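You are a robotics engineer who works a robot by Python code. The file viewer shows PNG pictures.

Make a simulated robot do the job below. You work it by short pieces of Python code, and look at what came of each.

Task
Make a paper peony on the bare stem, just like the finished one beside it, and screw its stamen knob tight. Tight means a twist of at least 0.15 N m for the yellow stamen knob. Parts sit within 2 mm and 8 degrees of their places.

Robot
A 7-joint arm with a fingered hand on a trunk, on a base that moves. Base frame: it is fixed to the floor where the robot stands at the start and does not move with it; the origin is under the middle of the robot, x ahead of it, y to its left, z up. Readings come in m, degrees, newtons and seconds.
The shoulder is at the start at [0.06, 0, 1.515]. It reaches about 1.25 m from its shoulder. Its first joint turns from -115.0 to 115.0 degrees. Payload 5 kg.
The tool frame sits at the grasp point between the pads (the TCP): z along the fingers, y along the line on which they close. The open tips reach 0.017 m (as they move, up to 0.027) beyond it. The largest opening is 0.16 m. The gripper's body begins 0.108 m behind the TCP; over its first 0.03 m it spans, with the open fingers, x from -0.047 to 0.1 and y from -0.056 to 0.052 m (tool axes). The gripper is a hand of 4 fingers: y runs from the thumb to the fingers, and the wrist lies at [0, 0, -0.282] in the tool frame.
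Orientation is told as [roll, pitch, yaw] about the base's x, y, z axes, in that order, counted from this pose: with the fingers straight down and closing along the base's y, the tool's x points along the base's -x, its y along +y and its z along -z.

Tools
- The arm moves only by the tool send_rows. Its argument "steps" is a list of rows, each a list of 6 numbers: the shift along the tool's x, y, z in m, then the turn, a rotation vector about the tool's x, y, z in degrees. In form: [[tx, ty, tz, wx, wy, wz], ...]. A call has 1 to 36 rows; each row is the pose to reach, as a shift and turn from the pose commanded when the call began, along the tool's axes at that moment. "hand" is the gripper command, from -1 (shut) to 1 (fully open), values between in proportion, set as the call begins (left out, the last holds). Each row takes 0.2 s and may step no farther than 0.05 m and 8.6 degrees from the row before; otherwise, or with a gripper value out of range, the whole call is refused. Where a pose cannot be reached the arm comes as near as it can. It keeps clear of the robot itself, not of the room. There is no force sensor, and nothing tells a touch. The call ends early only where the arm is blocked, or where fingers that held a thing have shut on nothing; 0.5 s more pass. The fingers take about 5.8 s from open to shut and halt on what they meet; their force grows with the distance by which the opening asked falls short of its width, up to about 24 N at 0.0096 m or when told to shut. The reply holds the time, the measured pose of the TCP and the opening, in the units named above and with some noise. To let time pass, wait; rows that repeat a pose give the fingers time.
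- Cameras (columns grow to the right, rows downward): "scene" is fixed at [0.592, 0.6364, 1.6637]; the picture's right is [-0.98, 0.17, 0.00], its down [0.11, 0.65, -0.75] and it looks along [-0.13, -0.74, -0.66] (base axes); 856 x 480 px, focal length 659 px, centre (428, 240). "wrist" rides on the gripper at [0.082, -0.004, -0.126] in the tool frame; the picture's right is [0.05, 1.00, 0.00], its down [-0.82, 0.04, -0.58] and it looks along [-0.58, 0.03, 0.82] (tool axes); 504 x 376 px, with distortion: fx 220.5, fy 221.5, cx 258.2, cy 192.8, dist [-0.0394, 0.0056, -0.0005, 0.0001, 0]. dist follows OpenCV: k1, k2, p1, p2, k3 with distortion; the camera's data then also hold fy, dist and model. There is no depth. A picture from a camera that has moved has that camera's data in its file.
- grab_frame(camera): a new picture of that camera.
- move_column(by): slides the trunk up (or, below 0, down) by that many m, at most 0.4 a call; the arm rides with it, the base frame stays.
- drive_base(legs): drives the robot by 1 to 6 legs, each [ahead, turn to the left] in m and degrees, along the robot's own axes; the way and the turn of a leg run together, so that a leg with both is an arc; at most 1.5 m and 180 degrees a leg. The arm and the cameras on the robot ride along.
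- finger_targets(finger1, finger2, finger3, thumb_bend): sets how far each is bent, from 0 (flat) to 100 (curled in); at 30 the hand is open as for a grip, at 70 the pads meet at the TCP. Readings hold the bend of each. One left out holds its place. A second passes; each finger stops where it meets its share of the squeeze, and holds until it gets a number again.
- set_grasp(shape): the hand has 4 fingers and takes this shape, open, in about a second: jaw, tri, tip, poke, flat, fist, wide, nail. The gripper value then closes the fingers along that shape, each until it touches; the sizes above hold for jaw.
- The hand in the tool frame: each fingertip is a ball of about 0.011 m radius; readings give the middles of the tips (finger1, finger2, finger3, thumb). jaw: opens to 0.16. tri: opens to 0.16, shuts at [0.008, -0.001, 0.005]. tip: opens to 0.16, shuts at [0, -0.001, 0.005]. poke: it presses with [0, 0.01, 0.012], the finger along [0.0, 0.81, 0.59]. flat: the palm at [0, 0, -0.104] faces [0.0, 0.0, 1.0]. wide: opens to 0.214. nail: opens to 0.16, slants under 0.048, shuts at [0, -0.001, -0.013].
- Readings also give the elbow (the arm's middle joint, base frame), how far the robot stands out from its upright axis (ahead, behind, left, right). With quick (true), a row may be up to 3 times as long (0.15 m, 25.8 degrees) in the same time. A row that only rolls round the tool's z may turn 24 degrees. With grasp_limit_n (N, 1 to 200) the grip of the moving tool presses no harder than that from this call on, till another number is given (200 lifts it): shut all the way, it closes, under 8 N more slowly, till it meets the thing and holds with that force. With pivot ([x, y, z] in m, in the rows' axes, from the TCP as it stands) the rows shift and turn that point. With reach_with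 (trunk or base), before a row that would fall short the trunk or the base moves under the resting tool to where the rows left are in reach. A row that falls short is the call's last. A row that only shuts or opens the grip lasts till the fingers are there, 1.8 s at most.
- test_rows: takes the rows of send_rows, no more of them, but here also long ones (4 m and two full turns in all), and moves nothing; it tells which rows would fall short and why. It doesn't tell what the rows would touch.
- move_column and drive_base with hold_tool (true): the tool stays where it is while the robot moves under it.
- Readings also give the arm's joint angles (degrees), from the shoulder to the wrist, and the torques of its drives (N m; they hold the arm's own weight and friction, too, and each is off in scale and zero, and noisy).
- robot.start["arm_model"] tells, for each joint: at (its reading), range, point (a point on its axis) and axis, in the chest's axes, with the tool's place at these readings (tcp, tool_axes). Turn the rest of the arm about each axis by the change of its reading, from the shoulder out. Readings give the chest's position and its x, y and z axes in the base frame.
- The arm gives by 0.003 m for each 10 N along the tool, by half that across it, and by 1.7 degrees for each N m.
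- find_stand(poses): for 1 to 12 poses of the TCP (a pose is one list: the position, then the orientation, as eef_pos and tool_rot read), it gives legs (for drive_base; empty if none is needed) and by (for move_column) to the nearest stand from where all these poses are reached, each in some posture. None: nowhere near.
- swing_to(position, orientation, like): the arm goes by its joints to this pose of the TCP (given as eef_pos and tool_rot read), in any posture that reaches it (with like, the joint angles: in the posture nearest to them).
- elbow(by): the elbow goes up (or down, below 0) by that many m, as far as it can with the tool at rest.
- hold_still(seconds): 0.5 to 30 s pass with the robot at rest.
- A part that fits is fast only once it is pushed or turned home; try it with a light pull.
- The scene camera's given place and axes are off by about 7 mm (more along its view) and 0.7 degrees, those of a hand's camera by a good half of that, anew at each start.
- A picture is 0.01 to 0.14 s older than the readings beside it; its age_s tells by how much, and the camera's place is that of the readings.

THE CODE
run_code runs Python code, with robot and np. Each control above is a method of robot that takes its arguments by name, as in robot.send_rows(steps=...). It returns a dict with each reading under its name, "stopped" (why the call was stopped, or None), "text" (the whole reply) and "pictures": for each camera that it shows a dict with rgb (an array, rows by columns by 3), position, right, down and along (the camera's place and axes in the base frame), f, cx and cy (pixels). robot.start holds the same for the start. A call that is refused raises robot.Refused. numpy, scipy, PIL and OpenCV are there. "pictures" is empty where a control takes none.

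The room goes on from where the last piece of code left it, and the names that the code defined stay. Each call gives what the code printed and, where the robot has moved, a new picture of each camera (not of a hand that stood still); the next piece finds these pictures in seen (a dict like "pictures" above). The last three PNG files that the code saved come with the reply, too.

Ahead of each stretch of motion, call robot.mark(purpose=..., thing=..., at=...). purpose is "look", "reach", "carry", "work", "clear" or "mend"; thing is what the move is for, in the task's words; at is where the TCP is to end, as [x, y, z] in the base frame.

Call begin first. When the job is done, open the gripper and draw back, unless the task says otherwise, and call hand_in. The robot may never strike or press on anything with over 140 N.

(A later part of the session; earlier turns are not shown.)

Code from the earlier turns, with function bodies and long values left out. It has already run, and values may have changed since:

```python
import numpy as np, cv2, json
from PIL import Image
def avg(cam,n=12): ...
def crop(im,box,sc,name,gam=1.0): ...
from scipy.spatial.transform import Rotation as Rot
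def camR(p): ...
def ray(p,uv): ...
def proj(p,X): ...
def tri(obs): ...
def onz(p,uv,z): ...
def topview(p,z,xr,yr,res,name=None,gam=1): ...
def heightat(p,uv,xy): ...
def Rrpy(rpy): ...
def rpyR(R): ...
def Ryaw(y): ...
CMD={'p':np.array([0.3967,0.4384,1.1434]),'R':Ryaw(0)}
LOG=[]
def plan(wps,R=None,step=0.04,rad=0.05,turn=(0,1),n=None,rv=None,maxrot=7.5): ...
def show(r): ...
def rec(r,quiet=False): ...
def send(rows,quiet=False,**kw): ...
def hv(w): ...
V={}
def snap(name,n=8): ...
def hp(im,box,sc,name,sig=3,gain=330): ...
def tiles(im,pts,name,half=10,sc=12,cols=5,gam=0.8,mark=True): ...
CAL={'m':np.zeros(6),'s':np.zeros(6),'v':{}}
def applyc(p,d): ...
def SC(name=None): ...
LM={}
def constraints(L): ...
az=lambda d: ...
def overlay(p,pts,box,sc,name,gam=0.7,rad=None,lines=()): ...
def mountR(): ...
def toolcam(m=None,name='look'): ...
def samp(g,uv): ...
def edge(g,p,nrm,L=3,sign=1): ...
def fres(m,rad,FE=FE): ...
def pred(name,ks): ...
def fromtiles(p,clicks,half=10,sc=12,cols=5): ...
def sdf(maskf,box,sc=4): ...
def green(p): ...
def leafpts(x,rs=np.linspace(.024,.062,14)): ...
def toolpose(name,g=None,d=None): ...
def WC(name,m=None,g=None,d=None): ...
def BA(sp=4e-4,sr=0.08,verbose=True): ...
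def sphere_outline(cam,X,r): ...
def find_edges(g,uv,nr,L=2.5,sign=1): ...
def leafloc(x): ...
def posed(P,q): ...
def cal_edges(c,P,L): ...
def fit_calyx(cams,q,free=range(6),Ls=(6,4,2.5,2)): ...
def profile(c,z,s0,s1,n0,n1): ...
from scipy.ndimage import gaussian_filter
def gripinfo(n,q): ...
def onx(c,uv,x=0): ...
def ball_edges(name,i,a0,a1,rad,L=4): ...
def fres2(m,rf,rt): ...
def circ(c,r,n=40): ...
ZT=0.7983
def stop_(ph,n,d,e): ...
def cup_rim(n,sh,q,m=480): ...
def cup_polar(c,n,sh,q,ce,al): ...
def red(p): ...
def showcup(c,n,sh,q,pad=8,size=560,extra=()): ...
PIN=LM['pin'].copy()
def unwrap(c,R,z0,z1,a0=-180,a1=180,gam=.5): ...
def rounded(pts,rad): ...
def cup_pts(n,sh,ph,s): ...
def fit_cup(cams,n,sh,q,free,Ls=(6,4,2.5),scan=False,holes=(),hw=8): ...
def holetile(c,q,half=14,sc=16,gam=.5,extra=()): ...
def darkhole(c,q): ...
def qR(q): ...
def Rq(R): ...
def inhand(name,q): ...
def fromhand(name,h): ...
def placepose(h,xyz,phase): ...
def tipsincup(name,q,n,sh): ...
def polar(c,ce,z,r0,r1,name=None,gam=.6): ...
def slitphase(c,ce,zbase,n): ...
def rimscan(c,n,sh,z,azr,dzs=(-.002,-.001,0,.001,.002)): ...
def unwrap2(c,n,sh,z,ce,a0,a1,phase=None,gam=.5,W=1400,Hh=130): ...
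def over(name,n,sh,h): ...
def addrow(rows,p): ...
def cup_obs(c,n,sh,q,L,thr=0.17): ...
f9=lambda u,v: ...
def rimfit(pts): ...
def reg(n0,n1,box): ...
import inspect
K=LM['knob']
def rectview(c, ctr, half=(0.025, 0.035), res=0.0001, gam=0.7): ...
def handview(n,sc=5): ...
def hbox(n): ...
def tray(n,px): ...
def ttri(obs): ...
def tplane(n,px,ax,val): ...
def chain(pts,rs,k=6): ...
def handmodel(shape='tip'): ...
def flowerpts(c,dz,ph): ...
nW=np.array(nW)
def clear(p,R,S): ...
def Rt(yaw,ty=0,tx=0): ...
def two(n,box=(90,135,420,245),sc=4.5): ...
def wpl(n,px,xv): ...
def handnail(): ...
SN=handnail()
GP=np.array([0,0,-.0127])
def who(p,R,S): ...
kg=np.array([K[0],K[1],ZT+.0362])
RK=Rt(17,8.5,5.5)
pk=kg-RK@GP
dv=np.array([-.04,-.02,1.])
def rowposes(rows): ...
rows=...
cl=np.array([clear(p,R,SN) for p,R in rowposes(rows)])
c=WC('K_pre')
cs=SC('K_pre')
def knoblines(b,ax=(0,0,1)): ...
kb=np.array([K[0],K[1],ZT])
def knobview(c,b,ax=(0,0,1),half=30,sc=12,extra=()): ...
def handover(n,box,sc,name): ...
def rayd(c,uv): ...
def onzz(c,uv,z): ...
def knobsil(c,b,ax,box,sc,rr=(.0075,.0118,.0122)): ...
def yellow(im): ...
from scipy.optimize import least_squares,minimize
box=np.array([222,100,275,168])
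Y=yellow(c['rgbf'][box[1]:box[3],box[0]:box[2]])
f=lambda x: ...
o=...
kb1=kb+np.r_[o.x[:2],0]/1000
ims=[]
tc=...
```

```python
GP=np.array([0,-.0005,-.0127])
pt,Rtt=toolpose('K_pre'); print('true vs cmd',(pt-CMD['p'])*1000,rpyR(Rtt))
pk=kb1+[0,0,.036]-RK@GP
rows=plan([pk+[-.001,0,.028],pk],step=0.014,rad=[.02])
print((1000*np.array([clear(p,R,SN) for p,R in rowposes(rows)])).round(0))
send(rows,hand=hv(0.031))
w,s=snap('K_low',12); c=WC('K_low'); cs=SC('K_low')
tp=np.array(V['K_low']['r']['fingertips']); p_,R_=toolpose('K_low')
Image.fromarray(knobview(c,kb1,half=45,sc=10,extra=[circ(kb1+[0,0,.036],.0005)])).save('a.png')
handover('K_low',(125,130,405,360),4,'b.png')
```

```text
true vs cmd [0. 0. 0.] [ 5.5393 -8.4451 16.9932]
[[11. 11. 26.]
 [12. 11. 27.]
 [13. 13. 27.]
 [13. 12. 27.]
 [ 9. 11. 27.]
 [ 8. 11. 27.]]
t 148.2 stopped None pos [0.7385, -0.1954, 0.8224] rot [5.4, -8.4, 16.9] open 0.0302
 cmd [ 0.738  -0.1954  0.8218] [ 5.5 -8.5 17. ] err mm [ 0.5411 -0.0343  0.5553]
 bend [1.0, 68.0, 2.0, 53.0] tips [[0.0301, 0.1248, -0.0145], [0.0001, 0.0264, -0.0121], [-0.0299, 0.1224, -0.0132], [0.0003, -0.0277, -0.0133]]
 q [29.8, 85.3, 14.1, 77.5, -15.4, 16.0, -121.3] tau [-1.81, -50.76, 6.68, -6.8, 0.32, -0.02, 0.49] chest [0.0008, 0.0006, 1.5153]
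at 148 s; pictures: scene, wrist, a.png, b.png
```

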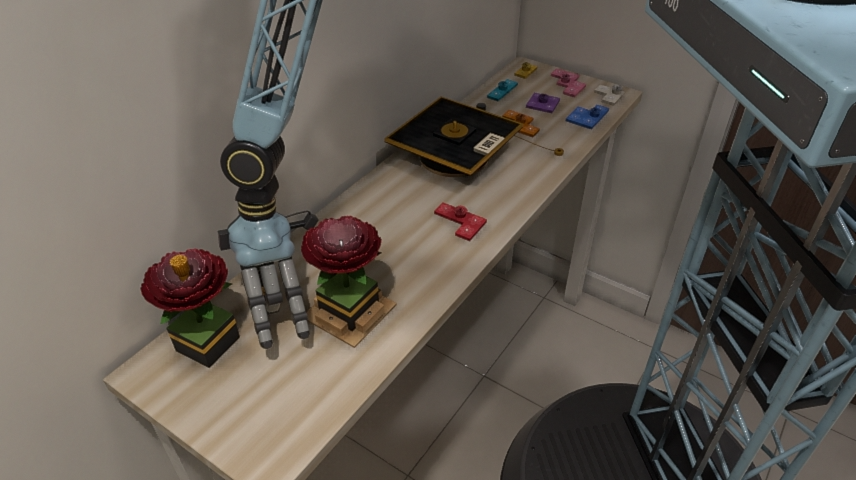

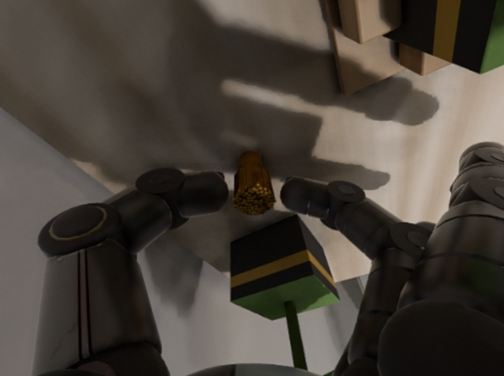

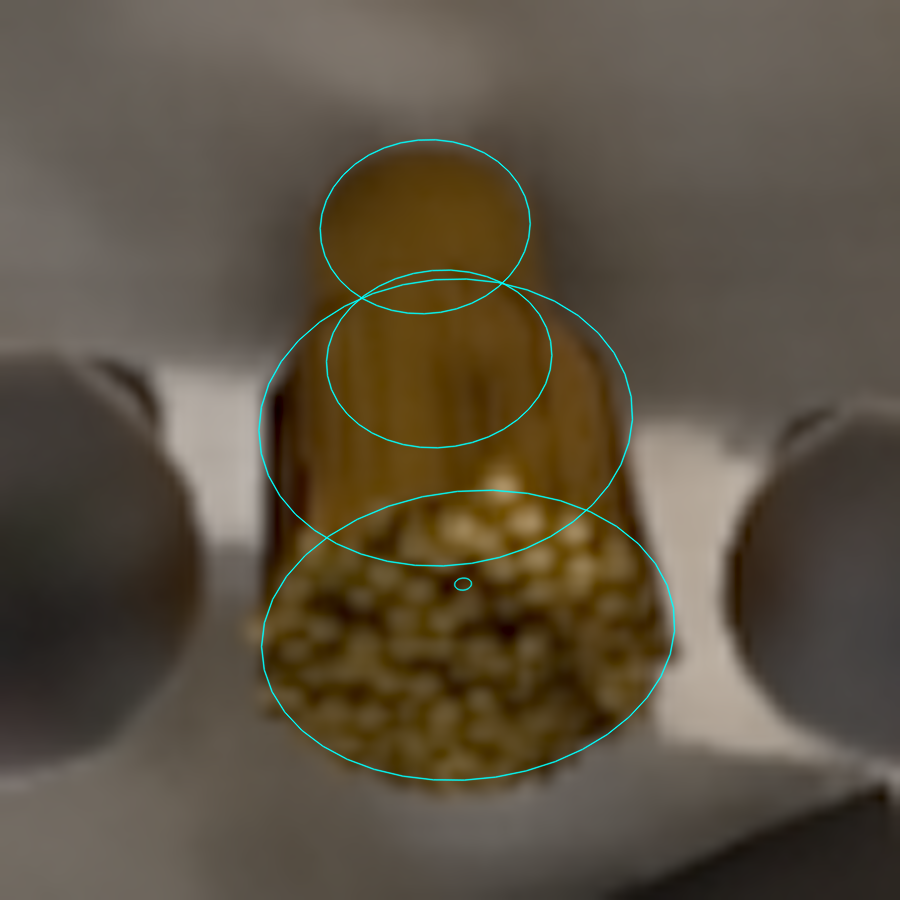

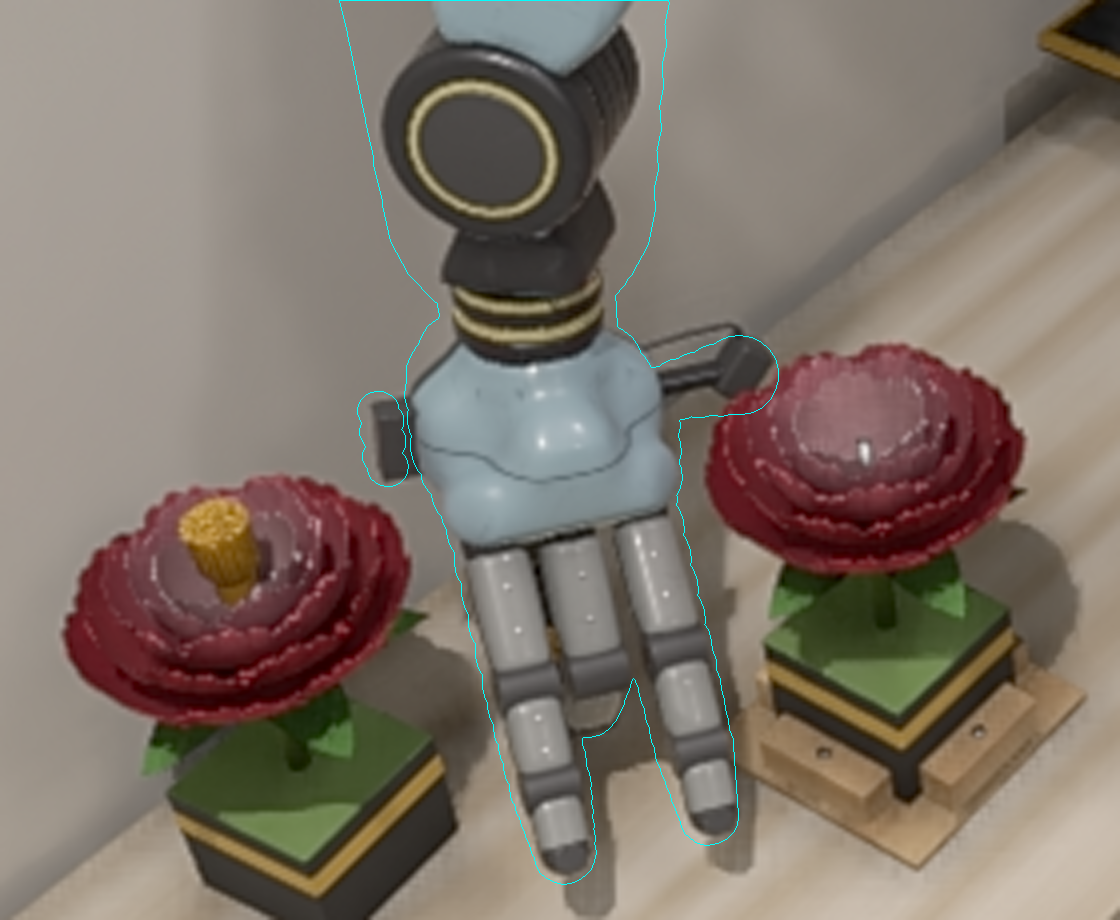

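```python
send([[0,0,0,0,0,0]],hand=hv(0.0125),grasp_limit_n=10)
w,s=snap('K_grip',12); c=WC('K_grip')
Image.fromarray(knobview(c,kb1,half=45,sc=10,extra=[circ(kb1+[0,0,.036],.0005)])).save('a.png')
```

```text
t 149.5 stopped None pos [0.7386, -0.1954, 0.8223] rot [5.4, -8.4, 16.9] open 0.0194
 cmd [ 0.738  -0.1954  0.8218] [ 5.5 -8.5 17. ] err mm [ 0.6411 -0.0343  0.4553]
 bend [15.0, 71.0, 14.0, 55.0] tips [[0.0293, 0.1087, -0.0028], [0.0002, 0.0193, -0.0113], [-0.0295, 0.1098, -0.0033], [-0.0002, -0.0237, -0.0135]]
 q [29.7, 85.3, 14.1, 77.5, -15.4, 15.9, -121.3] tau [-1.42, -51.39, 7.06, -6.71, 0.33, 0.07, 0.51] chest [0.0007, 0.0006, 1.5153]
at 150 s; pictures: scene, wrist, a.png
```

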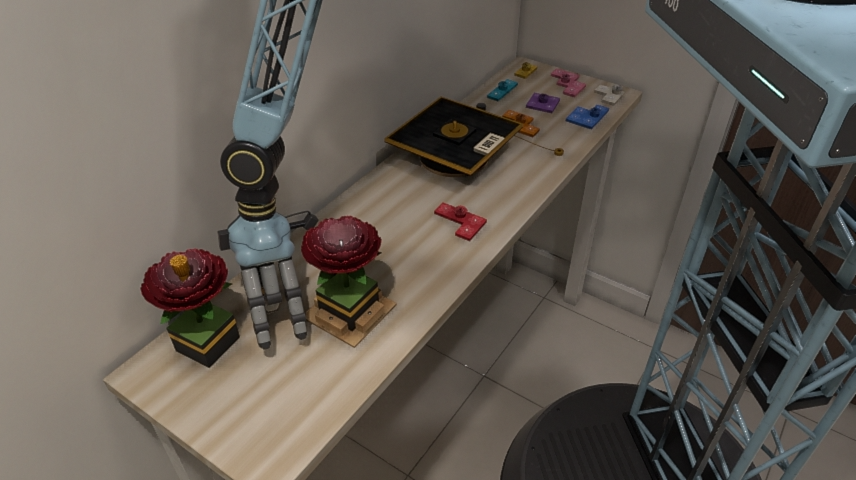

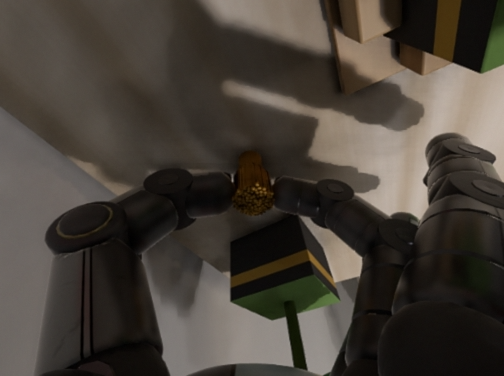

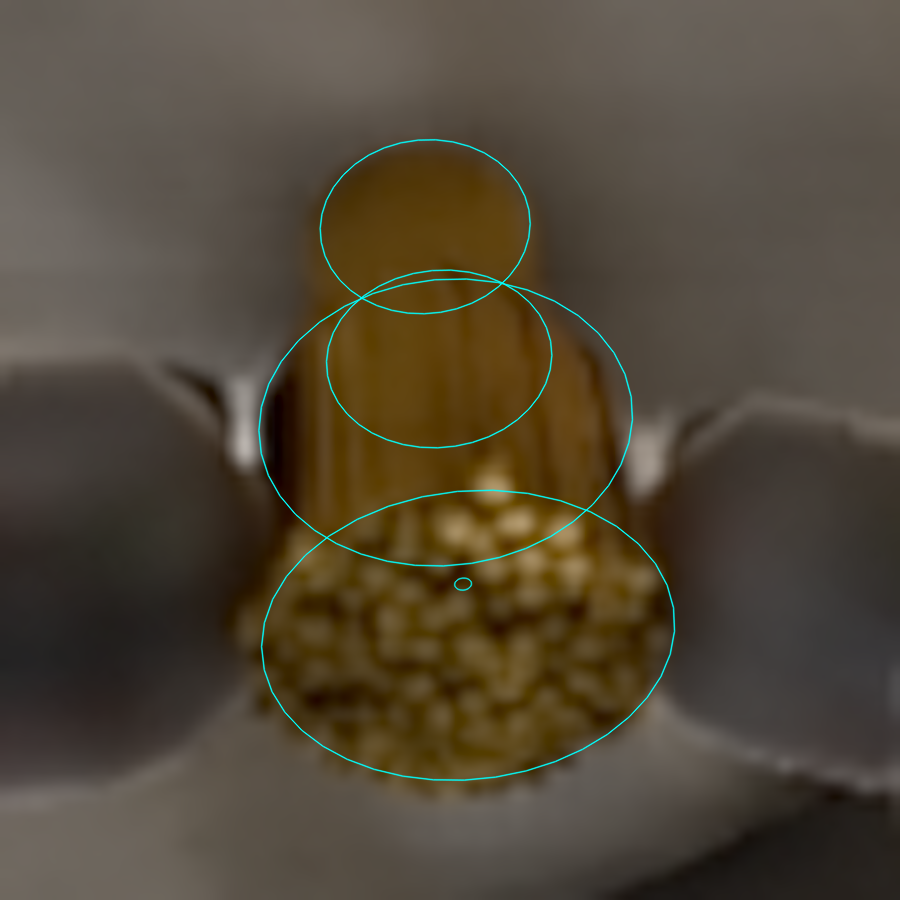

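```python
p_,R_=toolpose('K_grip')
hK=(R_.T@(kb1-p_)+[0,-.0001,0],R_.T@np.array([0,0,1.])+[0,-.011,0]); print(hK)
def Rz(a): return Rot.from_euler('z',a,degrees=True).as_matrix()
Gm=Rot.from_rotvec(CAL['g']).as_matrix()
Rtrue=Rz(8)@R_; Rtrue=Rot.align_vectors([[0,0,1]],[Rtrue@hK[1]])[0].as_matrix()@Rtrue
RS=Gm.T@Rtrue; ps=PIN+[0,0,.014]-Rtrue@hK[0]; print(ps,rpyR(RS))
rows=plan([pk+[-.001,0,.028],pk+[.002,0,.058],pk+[.003,0,.1],pk+[.002,0,.215],np.r_[ps[:2],1.04],ps+[0,0,.002]],RS,step=0.028,rad=[.012,.012,.02,.06,.028],turn=(.45,.88))
rows=addrow(rows,ps)
SNK=np.vstack([SN,np.r_[hK[0],.008]])
cl=np.array([clear(p,R,SNK) for p,R in rowposes(rows)]); print(len(rows),(1000*cl).round(0).astype(int).tolist())
print(robot.test_rows(steps=rows.tolist())['text'])
```

```text
(array([ 0.0053, -0.004 ,  0.0227]), array([-0.1469,  0.0845, -0.9845]))
[ 0.591  -0.1593  1.007 ] [ 4.8577 -8.5024 25.0944]
20 [[9, 11, 27], [14, 12, 27], [13, 13, 27], [12, 10, 26], [14, 11, 25], [22, 14, 25], [31, 22, 25], [37, 35, 25], [43, 51, 26], [59, 63, 33], [80, 63, 51], [100, 48, 72], [119, 33, 92], [137, 23, 111], [155, 21, 128], [170, 21, 144], [174, 11, 152], [169, 0, 152], [166, -8, 152], [165, -6, 152]]
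every row is in reach
fingertips at the last pose, as now bent (base frame): [[0.517, -0.075, 1.016], [0.582, -0.144, 1.022], [0.571, -0.05, 1.025], [0.6, -0.183, 1.02]]
at 150 s; pictures: scene, wrist
```

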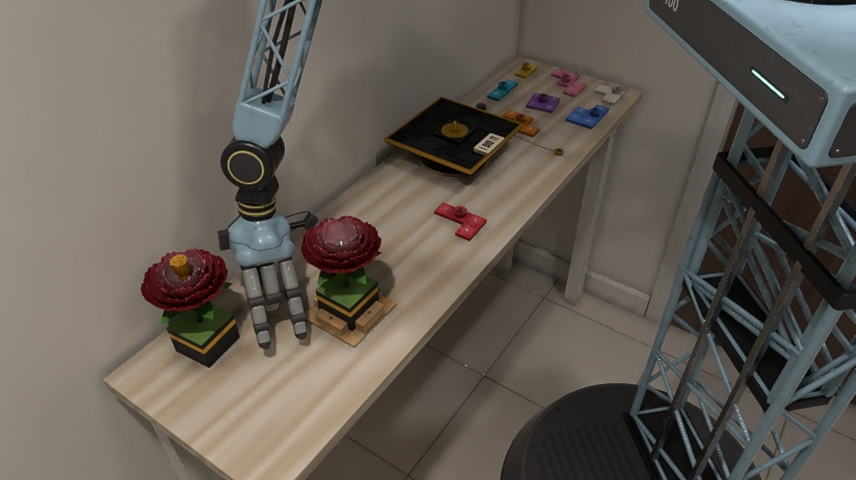

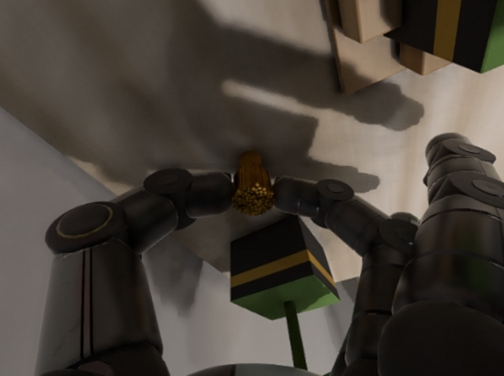

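```python
rows=plan([pk+[-.001,0,.028],pk+[.002,0,.058],pk+[.003,0,.1],pk+[.002,0,.215],np.r_[ps[:2],1.042],ps+[0,0,.002]],RS,n=25,rad=[.012,.012,.02,.06,.026],turn=(.45,.88))
rows=addrow(rows,ps)
robot.mark(purpose='carry',thing='yellow stamen knob',at=[float(x) for x in ps-[0,0,.018]])
send(rows)
w,s=snap('K_over',16); c=WC('K_over'); cs=SC('K_over')
def heldK(n): p_,R_=toolpose(n); return p_+R_@hK[0],R_@hK[1]
b,ax=heldK('K_over'); print(b,ax)
ex=[circ(PIN,.0025),circ(np.r_[PIN[:2],.956],.011)]
Image.fromarray(np.hstack([knobview(c,b,ax,half=55,sc=8,extra=ex),knobview(cs,b,ax,half=22,sc=20,extra=ex)])).save('a.png')
u=proj(c,PIN)[0].round().astype(int)
Image.fromarray(np.hstack([overlay(c,[],(*(u-16),*(u+16)),22,None,gam=.5,lines=ex+knoblines(b,ax)[:1]),overlay(c,[],(*(u-16),*(u+16)),22,None,gam=.5)])).save('b.png')
```

```text
t 155.1 stopped None pos [0.5918, -0.161, 1.0086] rot [5.0, -8.6, 25.3] open 0.0193
 cmd [ 0.591  -0.1593  1.007 ] [ 4.8577 -8.5024 25.0944] err mm [ 0.7887 -1.6632  1.6095]
 bend [27.0, 71.0, 27.0, 55.0] tips [[0.0296, 0.0948, 0.004], [0.0002, 0.0193, -0.0113], [-0.0296, 0.0949, 0.005], [-0.0002, -0.0237, -0.0135]]
 q [33.2, 59.7, 13.1, 115.2, -18.4, 4.6, -123.9] tau [-1.63, -43.75, 5.27, -3.88, 0.19, -0.03, 0.56] chest [-0.0009, 0.0002, 1.5156]
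[ 0.5902 -0.162   0.9835] [0.    0.    0.999]
at 155 s; pictures: scene, wrist, a.png, b.png
```

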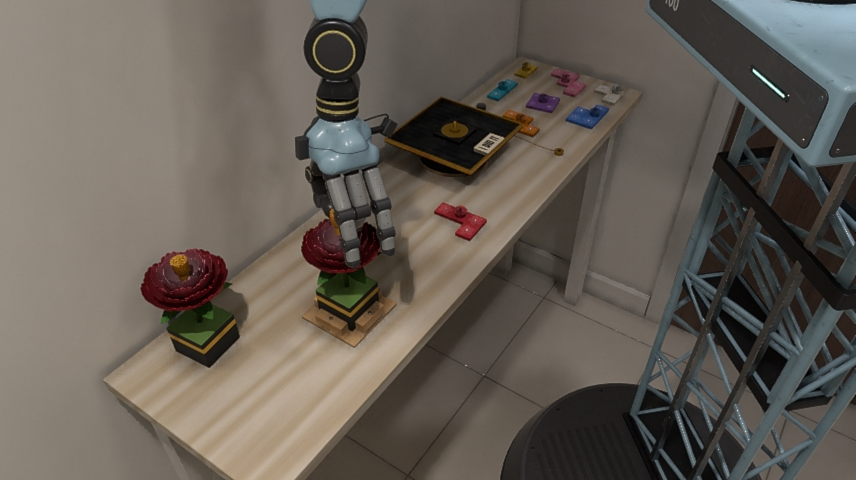

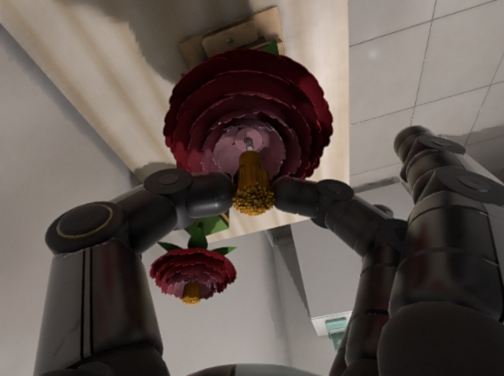

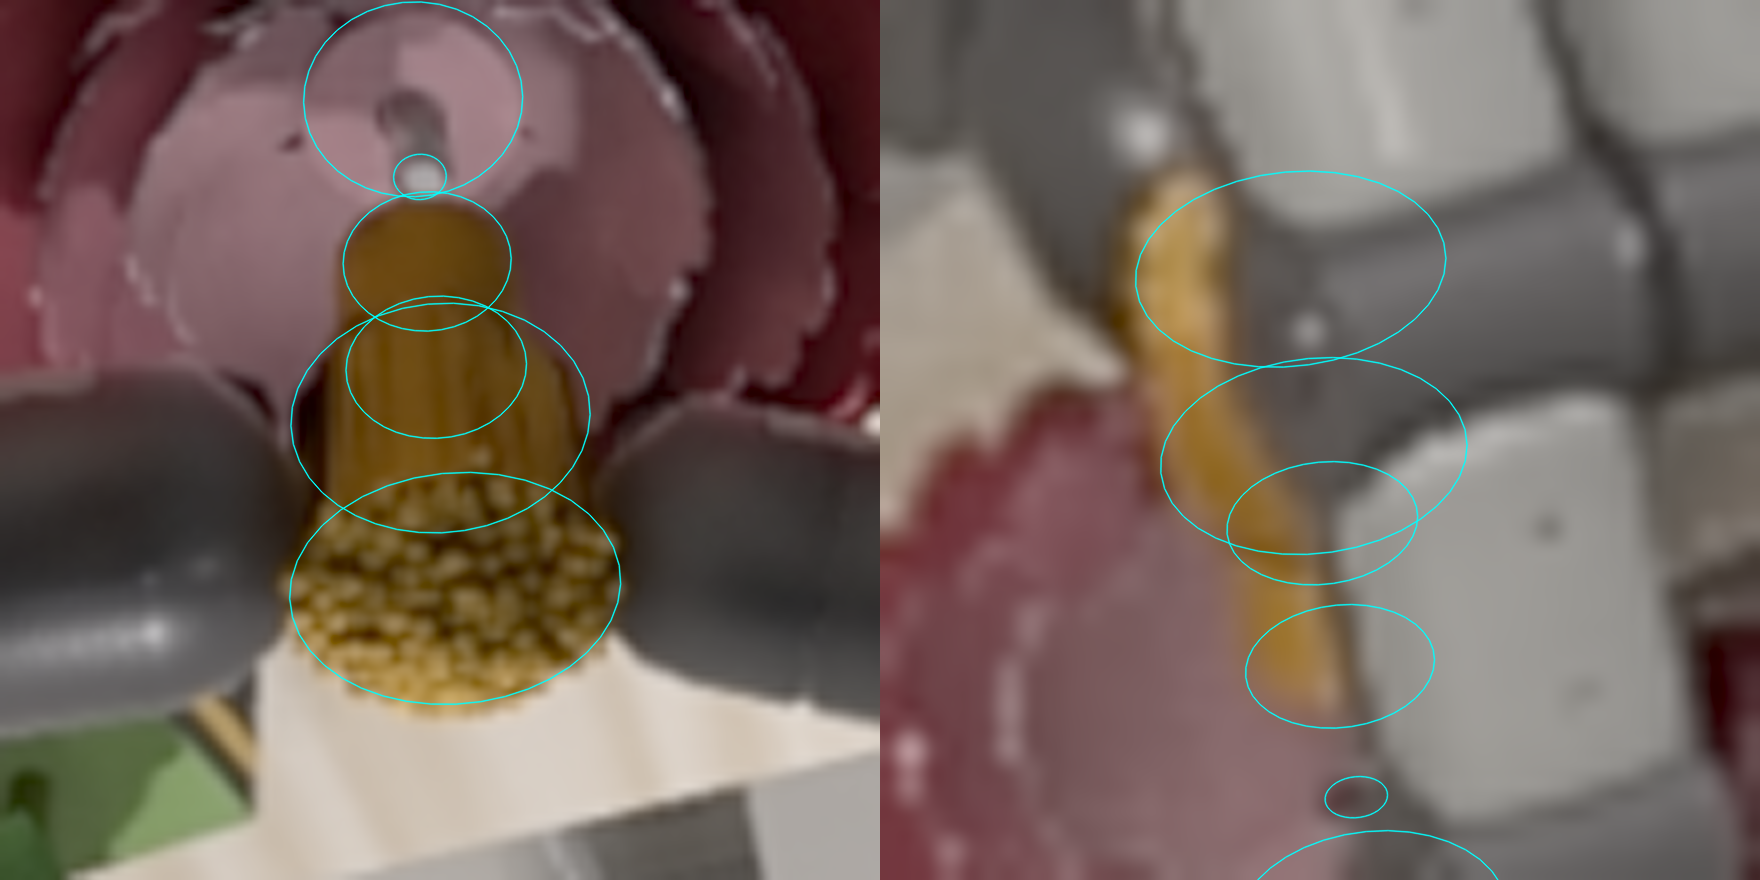

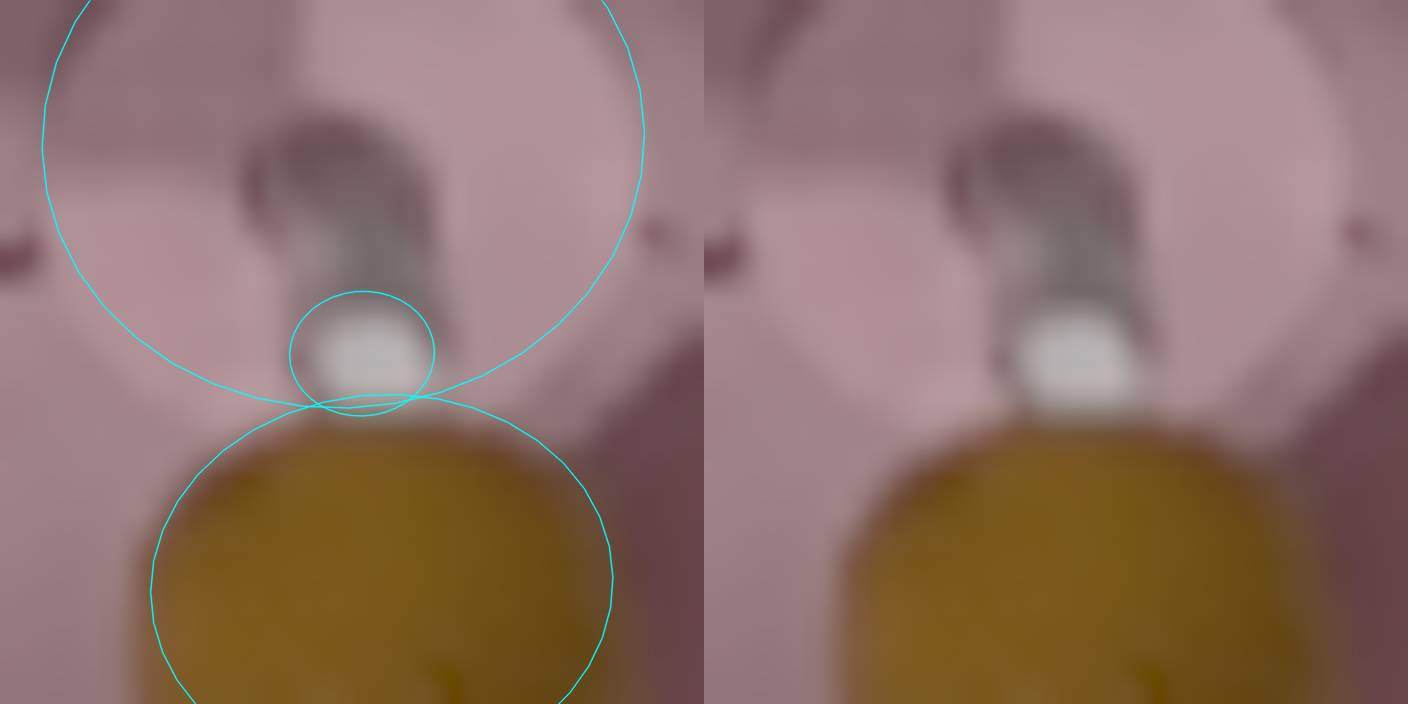

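```python
print([ (L['r']['t'],L['r']['bend'][0],L['r']['bend'][2]) for L in LOG if L['r']['shape']=='nail'])
dxy=CMD['R']@np.array([.00055,.00045,0]); dxy[2]=0
rows=plan([CMD['p']+dxy+[0,0,-.006],CMD['p']+dxy+[0,0,-.017]],n=7,rad=[.003])
send(rows)
def kcheck(name):
    w,s=snap(name,16); c=WC(name); cs=SC(name); b,ax=heldK(name); print('held base',b,ax)
    ex=[circ(np.r_[PIN[:2],.956],.011)]
    Image.fromarray(np.hstack([knobview(c,b,ax,half=55,sc=8,extra=ex),knobview(cs,b,ax,half=22,sc=20,extra=ex)])).save('a.png')
    p=pred(name,['PF','PR']); tiles(w['rgbf'],p,'c.png')
p=pred('K_over',['PF','PR']); tiles(V['K_over']['w']['rgbf'],p,'b.png')
kcheck('K_in')
```

```text
[(33.4, 11.0, 11.0), (40.0, 1.0, 1.0), (41.6, 1.0, 2.0), (42.1, 1.0, 2.0), (43.5, 12.0, 14.0), (44.5, 21.0, 22.0), (47.8, 23.0, 23.0), (49.7, 23.0, 23.0), (50.8, 23.0, 23.0), (52.3, 23.0, 23.0), (54.1, 2.0, 2.0), (57.9, 2.0, 2.0), (121.0, 4.0, 4.0), (126.1, 2.0, 1.0), (127.8, 2.0, 1.0), (128.8, 8.0, 10.0), (130.0, 8.0, 14.0), (131.5, 8.0, 14.0), (138.1, 8.0, 14.0), (139.4, 8.0, 14.0), (141.2, 7.0, 8.0), (142.4, 5.0, 2.0), (146.6, 5.0, 2.0), (148.2, 1.0, 2.0), (149.5, 15.0, 14.0), (155.1, 27.0, 27.0)]
t 156.8 stopped None pos [0.5908, -0.1593, 0.9902] rot [5.0, -8.6, 25.3] open 0.0193
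 cmd [ 0.5903 -0.1592  0.99  ] [ 4.8577 -8.5024 25.0944] err mm [ 0.4765 -0.1362  0.2095]
 bend [27.0, 71.0, 27.0, 55.0] tips [[0.0296, 0.0948, 0.004], [0.0002, 0.0193, -0.0113], [-0.0296, 0.0949, 0.005], [-0.0002, -0.0237, -0.0135]]
 q [32.7, 61.6, 12.5, 114.2, -18.8, 3.5, -123.7] tau [-1.86, -43.65, 5.53, -3.86, 0.18, 0.04, 0.45] chest [-0.0008, 0.0002, 1.5156]
held base [ 0.5895 -0.1618  0.9665] [0.    0.    0.999]
at 157 s; pictures: scene, wrist, b.png, a.png, c.png
```

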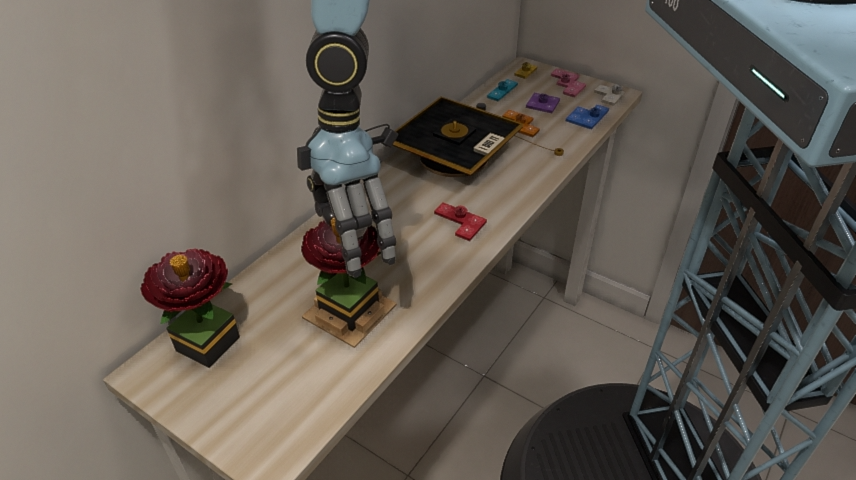

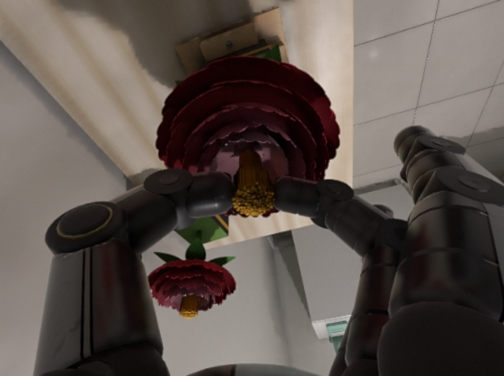

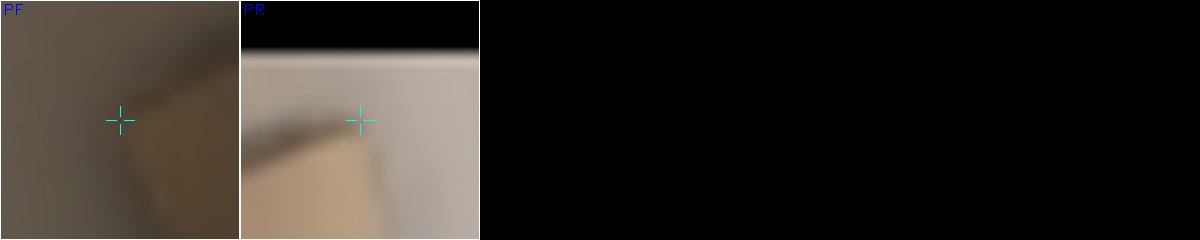

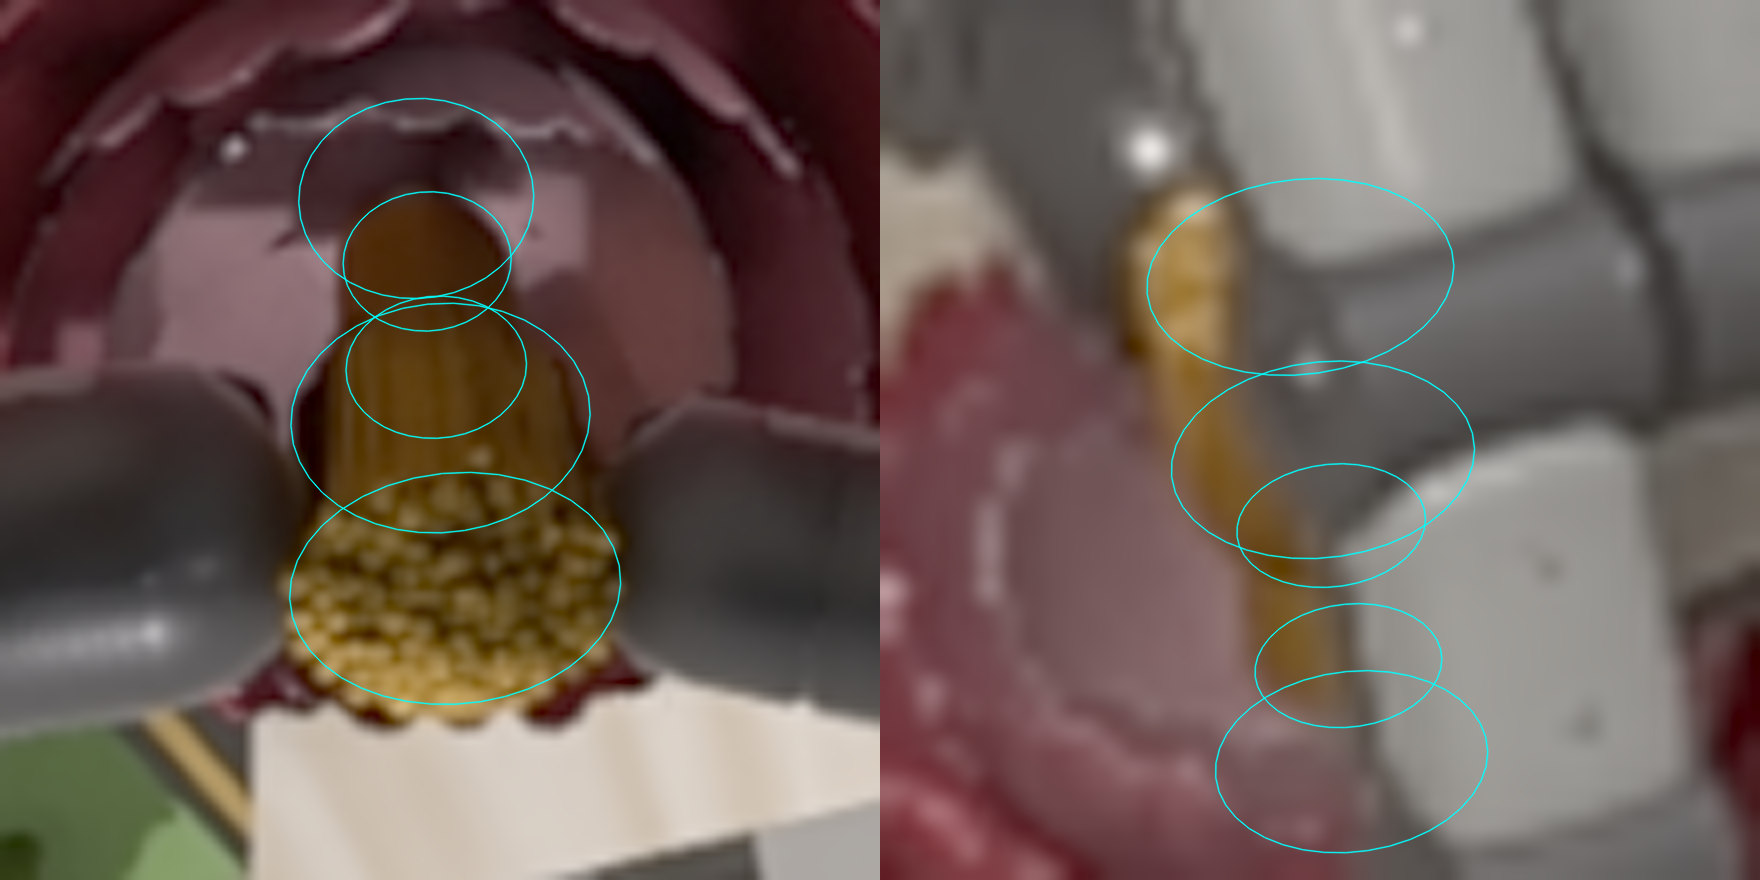

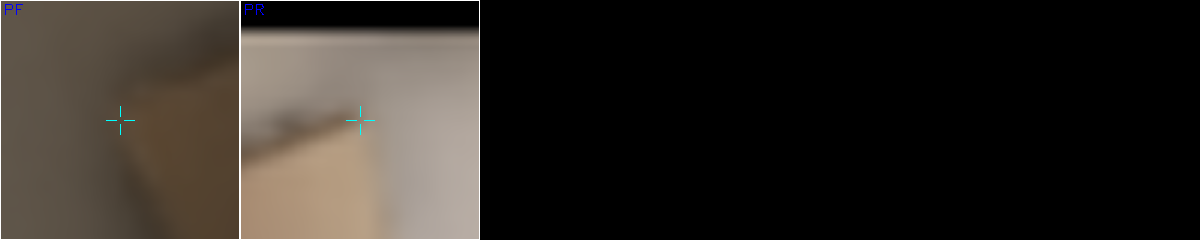

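```python
def yel(n,box=(225,138,285,222),sc=9):
    im=V[n]['w']['rgbf'][box[1]:box[3],box[0]:box[2]].astype(np.float32); im=cv2.resize(im,None,fx=sc,fy=sc,interpolation=cv2.INTER_CUBIC)
    o=np.ascontiguousarray((255*(np.clip(im*1.5,0,255)/255)**.6).astype(np.uint8))
    for y in range(0,o.shape[0],45): cv2.line(o,(0,y),(o.shape[1],y),(0,200,200),1)
    return o
Image.fromarray(np.hstack([yel('K_grip'),yel('K_over'),yel('K_in')])).save('a.png')
print(reg('K_over','K_in',(240,188,270,212)))
```

```text
(array([-0.06, -0.07], dtype=float32), 0.89)
at 157 s; pictures: a.png
```

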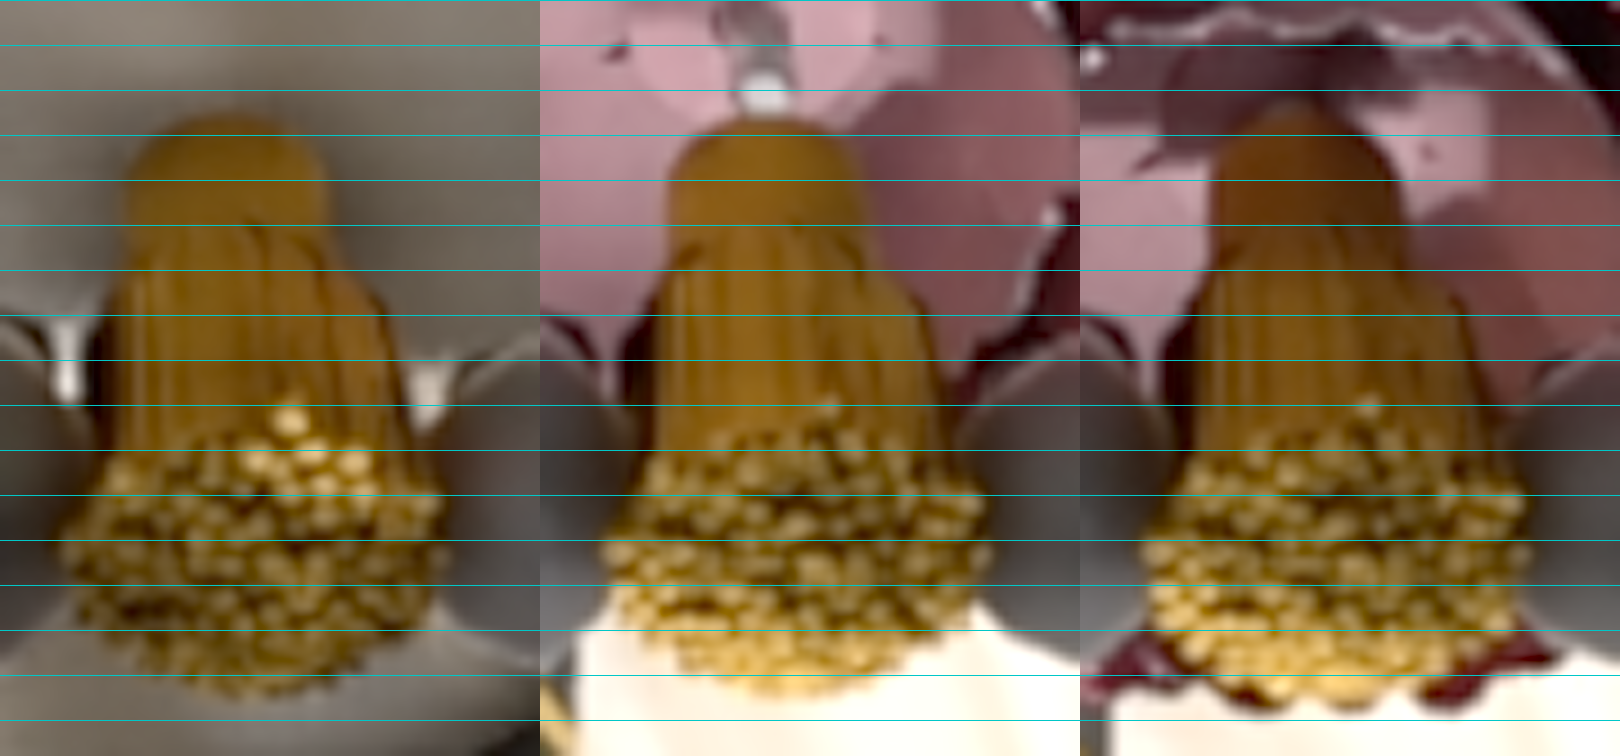

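```python
send(plan([CMD['p']+[0,0,-.0022]],n=2))
kcheck('K_in2')
print(reg('K_in','K_in2',(240,188,270,212)))
def bgshift(n0,n1,X,half=14):
    u0=proj(WC(n0),X)[0];u1=proj(WC(n1),X)[0]; a=u0.round().astype(int)
    print('pred',(u1-u0).round(2),'meas',reg(n0,n1,(a[0]-2*half,a[1]-half,a[0]+2*half,a[1]+half)))
xh=CMD['R'][:,0].copy(); xh[2]=0; xh/=np.linalg.norm(xh)
bgshift('K_in','K_in2',np.r_[PIN[:2],.985]+xh*.036)
bgshift('K_in','K_in2',np.r_[LM['mknob'][:2],.96])
```

```text
t 157.6 stopped None pos [0.5915, -0.1585, 0.989] rot [5.0, -8.6, 25.3] open 0.0193
 cmd [ 0.5903 -0.1592  0.9878] [ 4.8577 -8.5024 25.0944] err mm [1.1765 0.6638 1.2095]
 bend [27.0, 71.0, 27.0, 55.0] tips [[0.0296, 0.0948, 0.004], [0.0002, 0.0193, -0.0113], [-0.0296, 0.0949, 0.005], [-0.0002, -0.0237, -0.0135]]
 q [32.6, 61.9, 12.4, 114.0, -18.8, 3.4, -123.7] tau [-1.24, -43.59, 5.21, -3.69, 0.21, -0.02, 0.59] chest [-0.0008, 0.0002, 1.5156]
held base [ 0.5895 -0.1618  0.9643] [0.    0.    0.999]
(array([0.02, 0.06], dtype=float32), 0.98)
pred [0.25 1.95] meas (array([-0.32,  1.93], dtype=float32), 0.83)
pred [-0.2   1.52] meas (array([0.05, 1.79], dtype=float32), 0.84)
at 158 s; pictures: scene, wrist, a.png, c.png
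```

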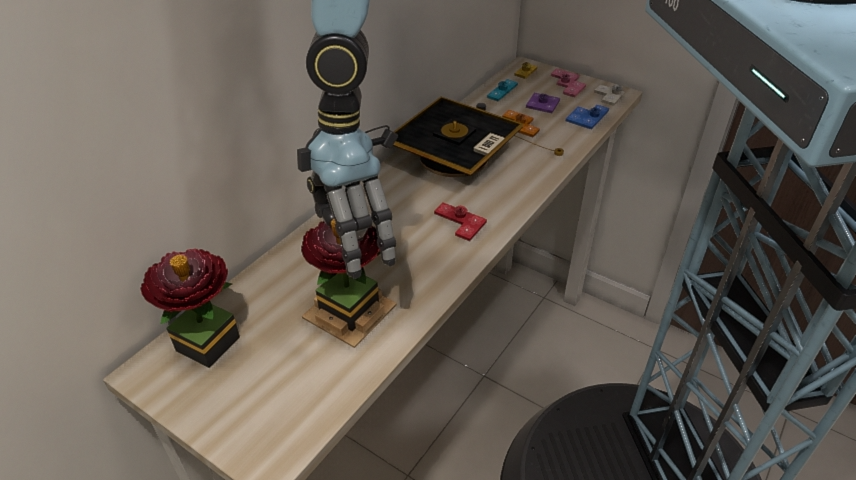

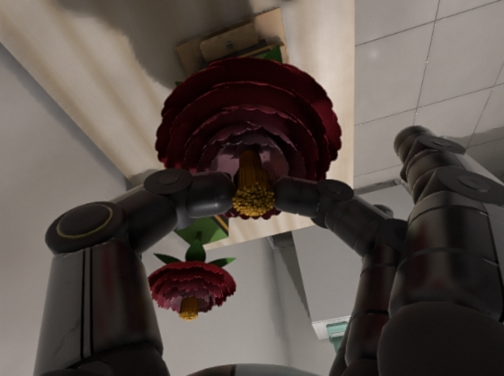

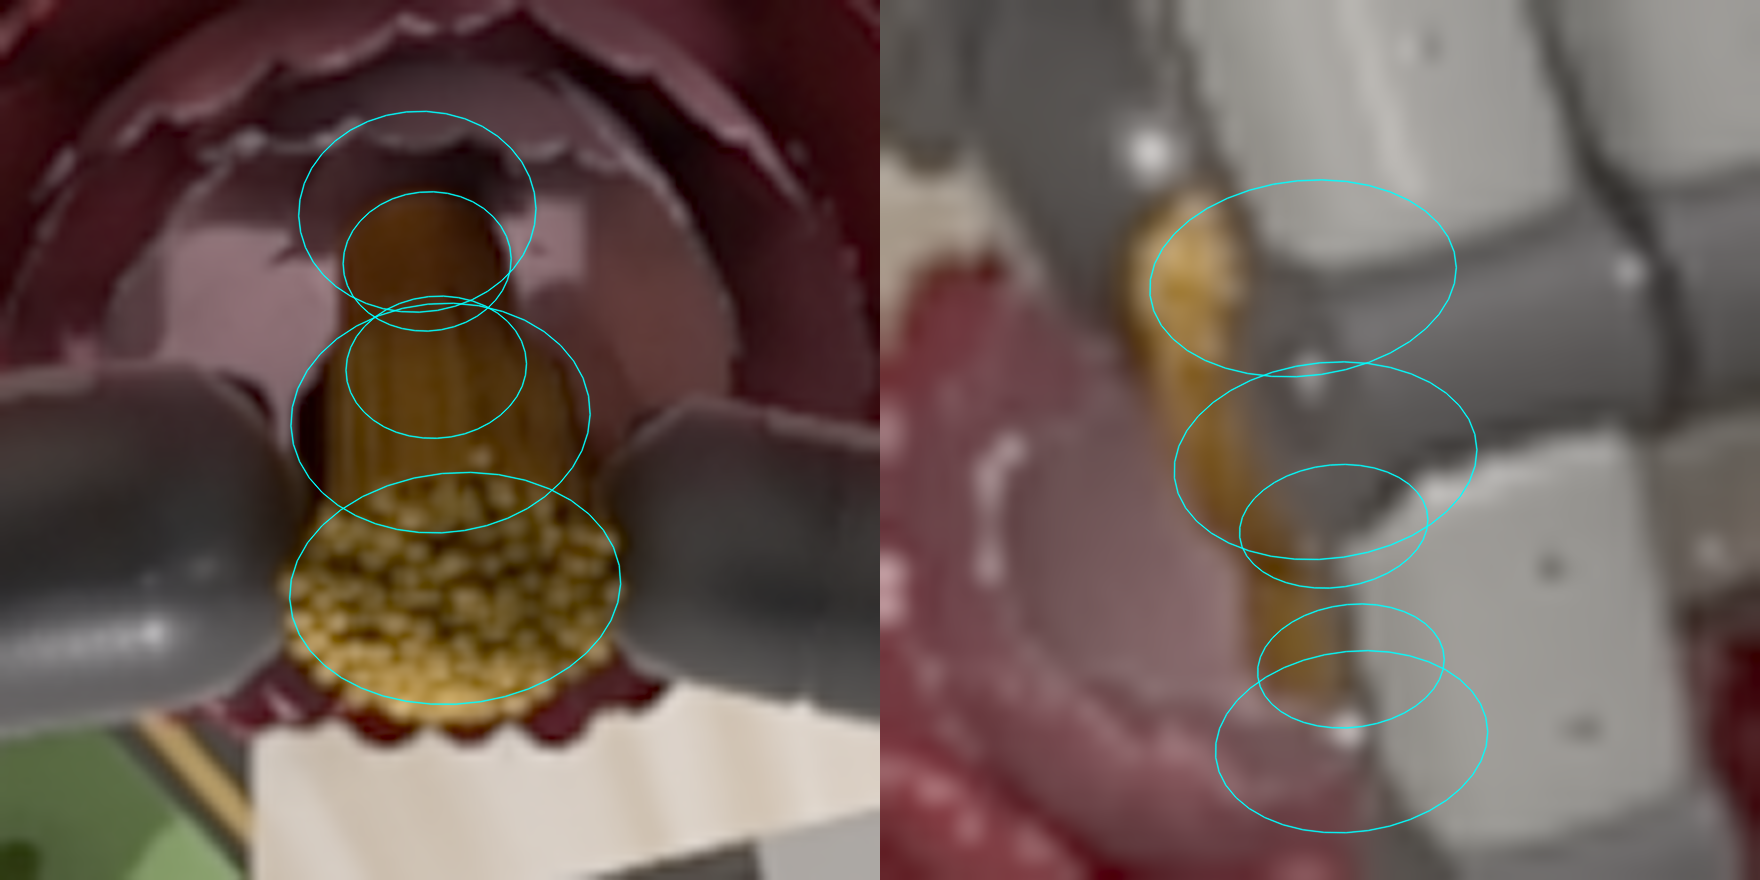

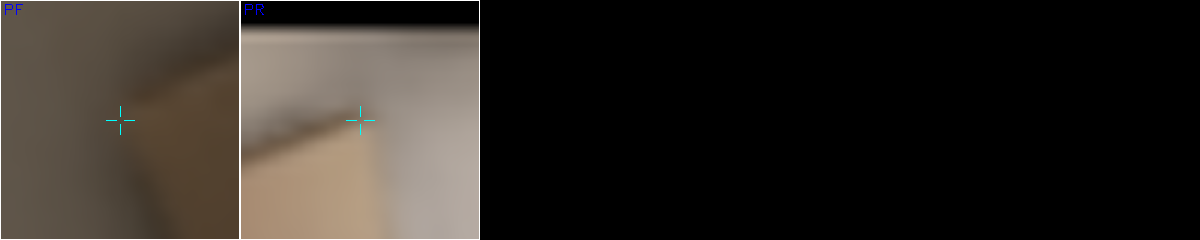

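```python
def scn(names,box=(296,208,390,280),sc=6,name='a.png'):
    ims=[cv2.resize(V[n]['s']['rgbf'][box[1]:box[3],box[0]:box[2]].astype(np.float32),None,fx=sc,fy=sc,interpolation=cv2.INTER_CUBIC) for n in names]
    top=np.hstack([(255*(np.clip(i,0,255)/255)**.6) for i in ims])
    df=np.hstack([np.clip(128+4*(ims[k]*ims[max(k-1,0)].mean()/ims[k].mean()-ims[max(k-1,0)]),0,255) for k in range(len(ims))])
    Image.fromarray(np.vstack([top,df]).astype(np.uint8)).save(name)
scn(['K_over','K_in','K_in2'])
```

```text
at 158 s; pictures: a.png
```

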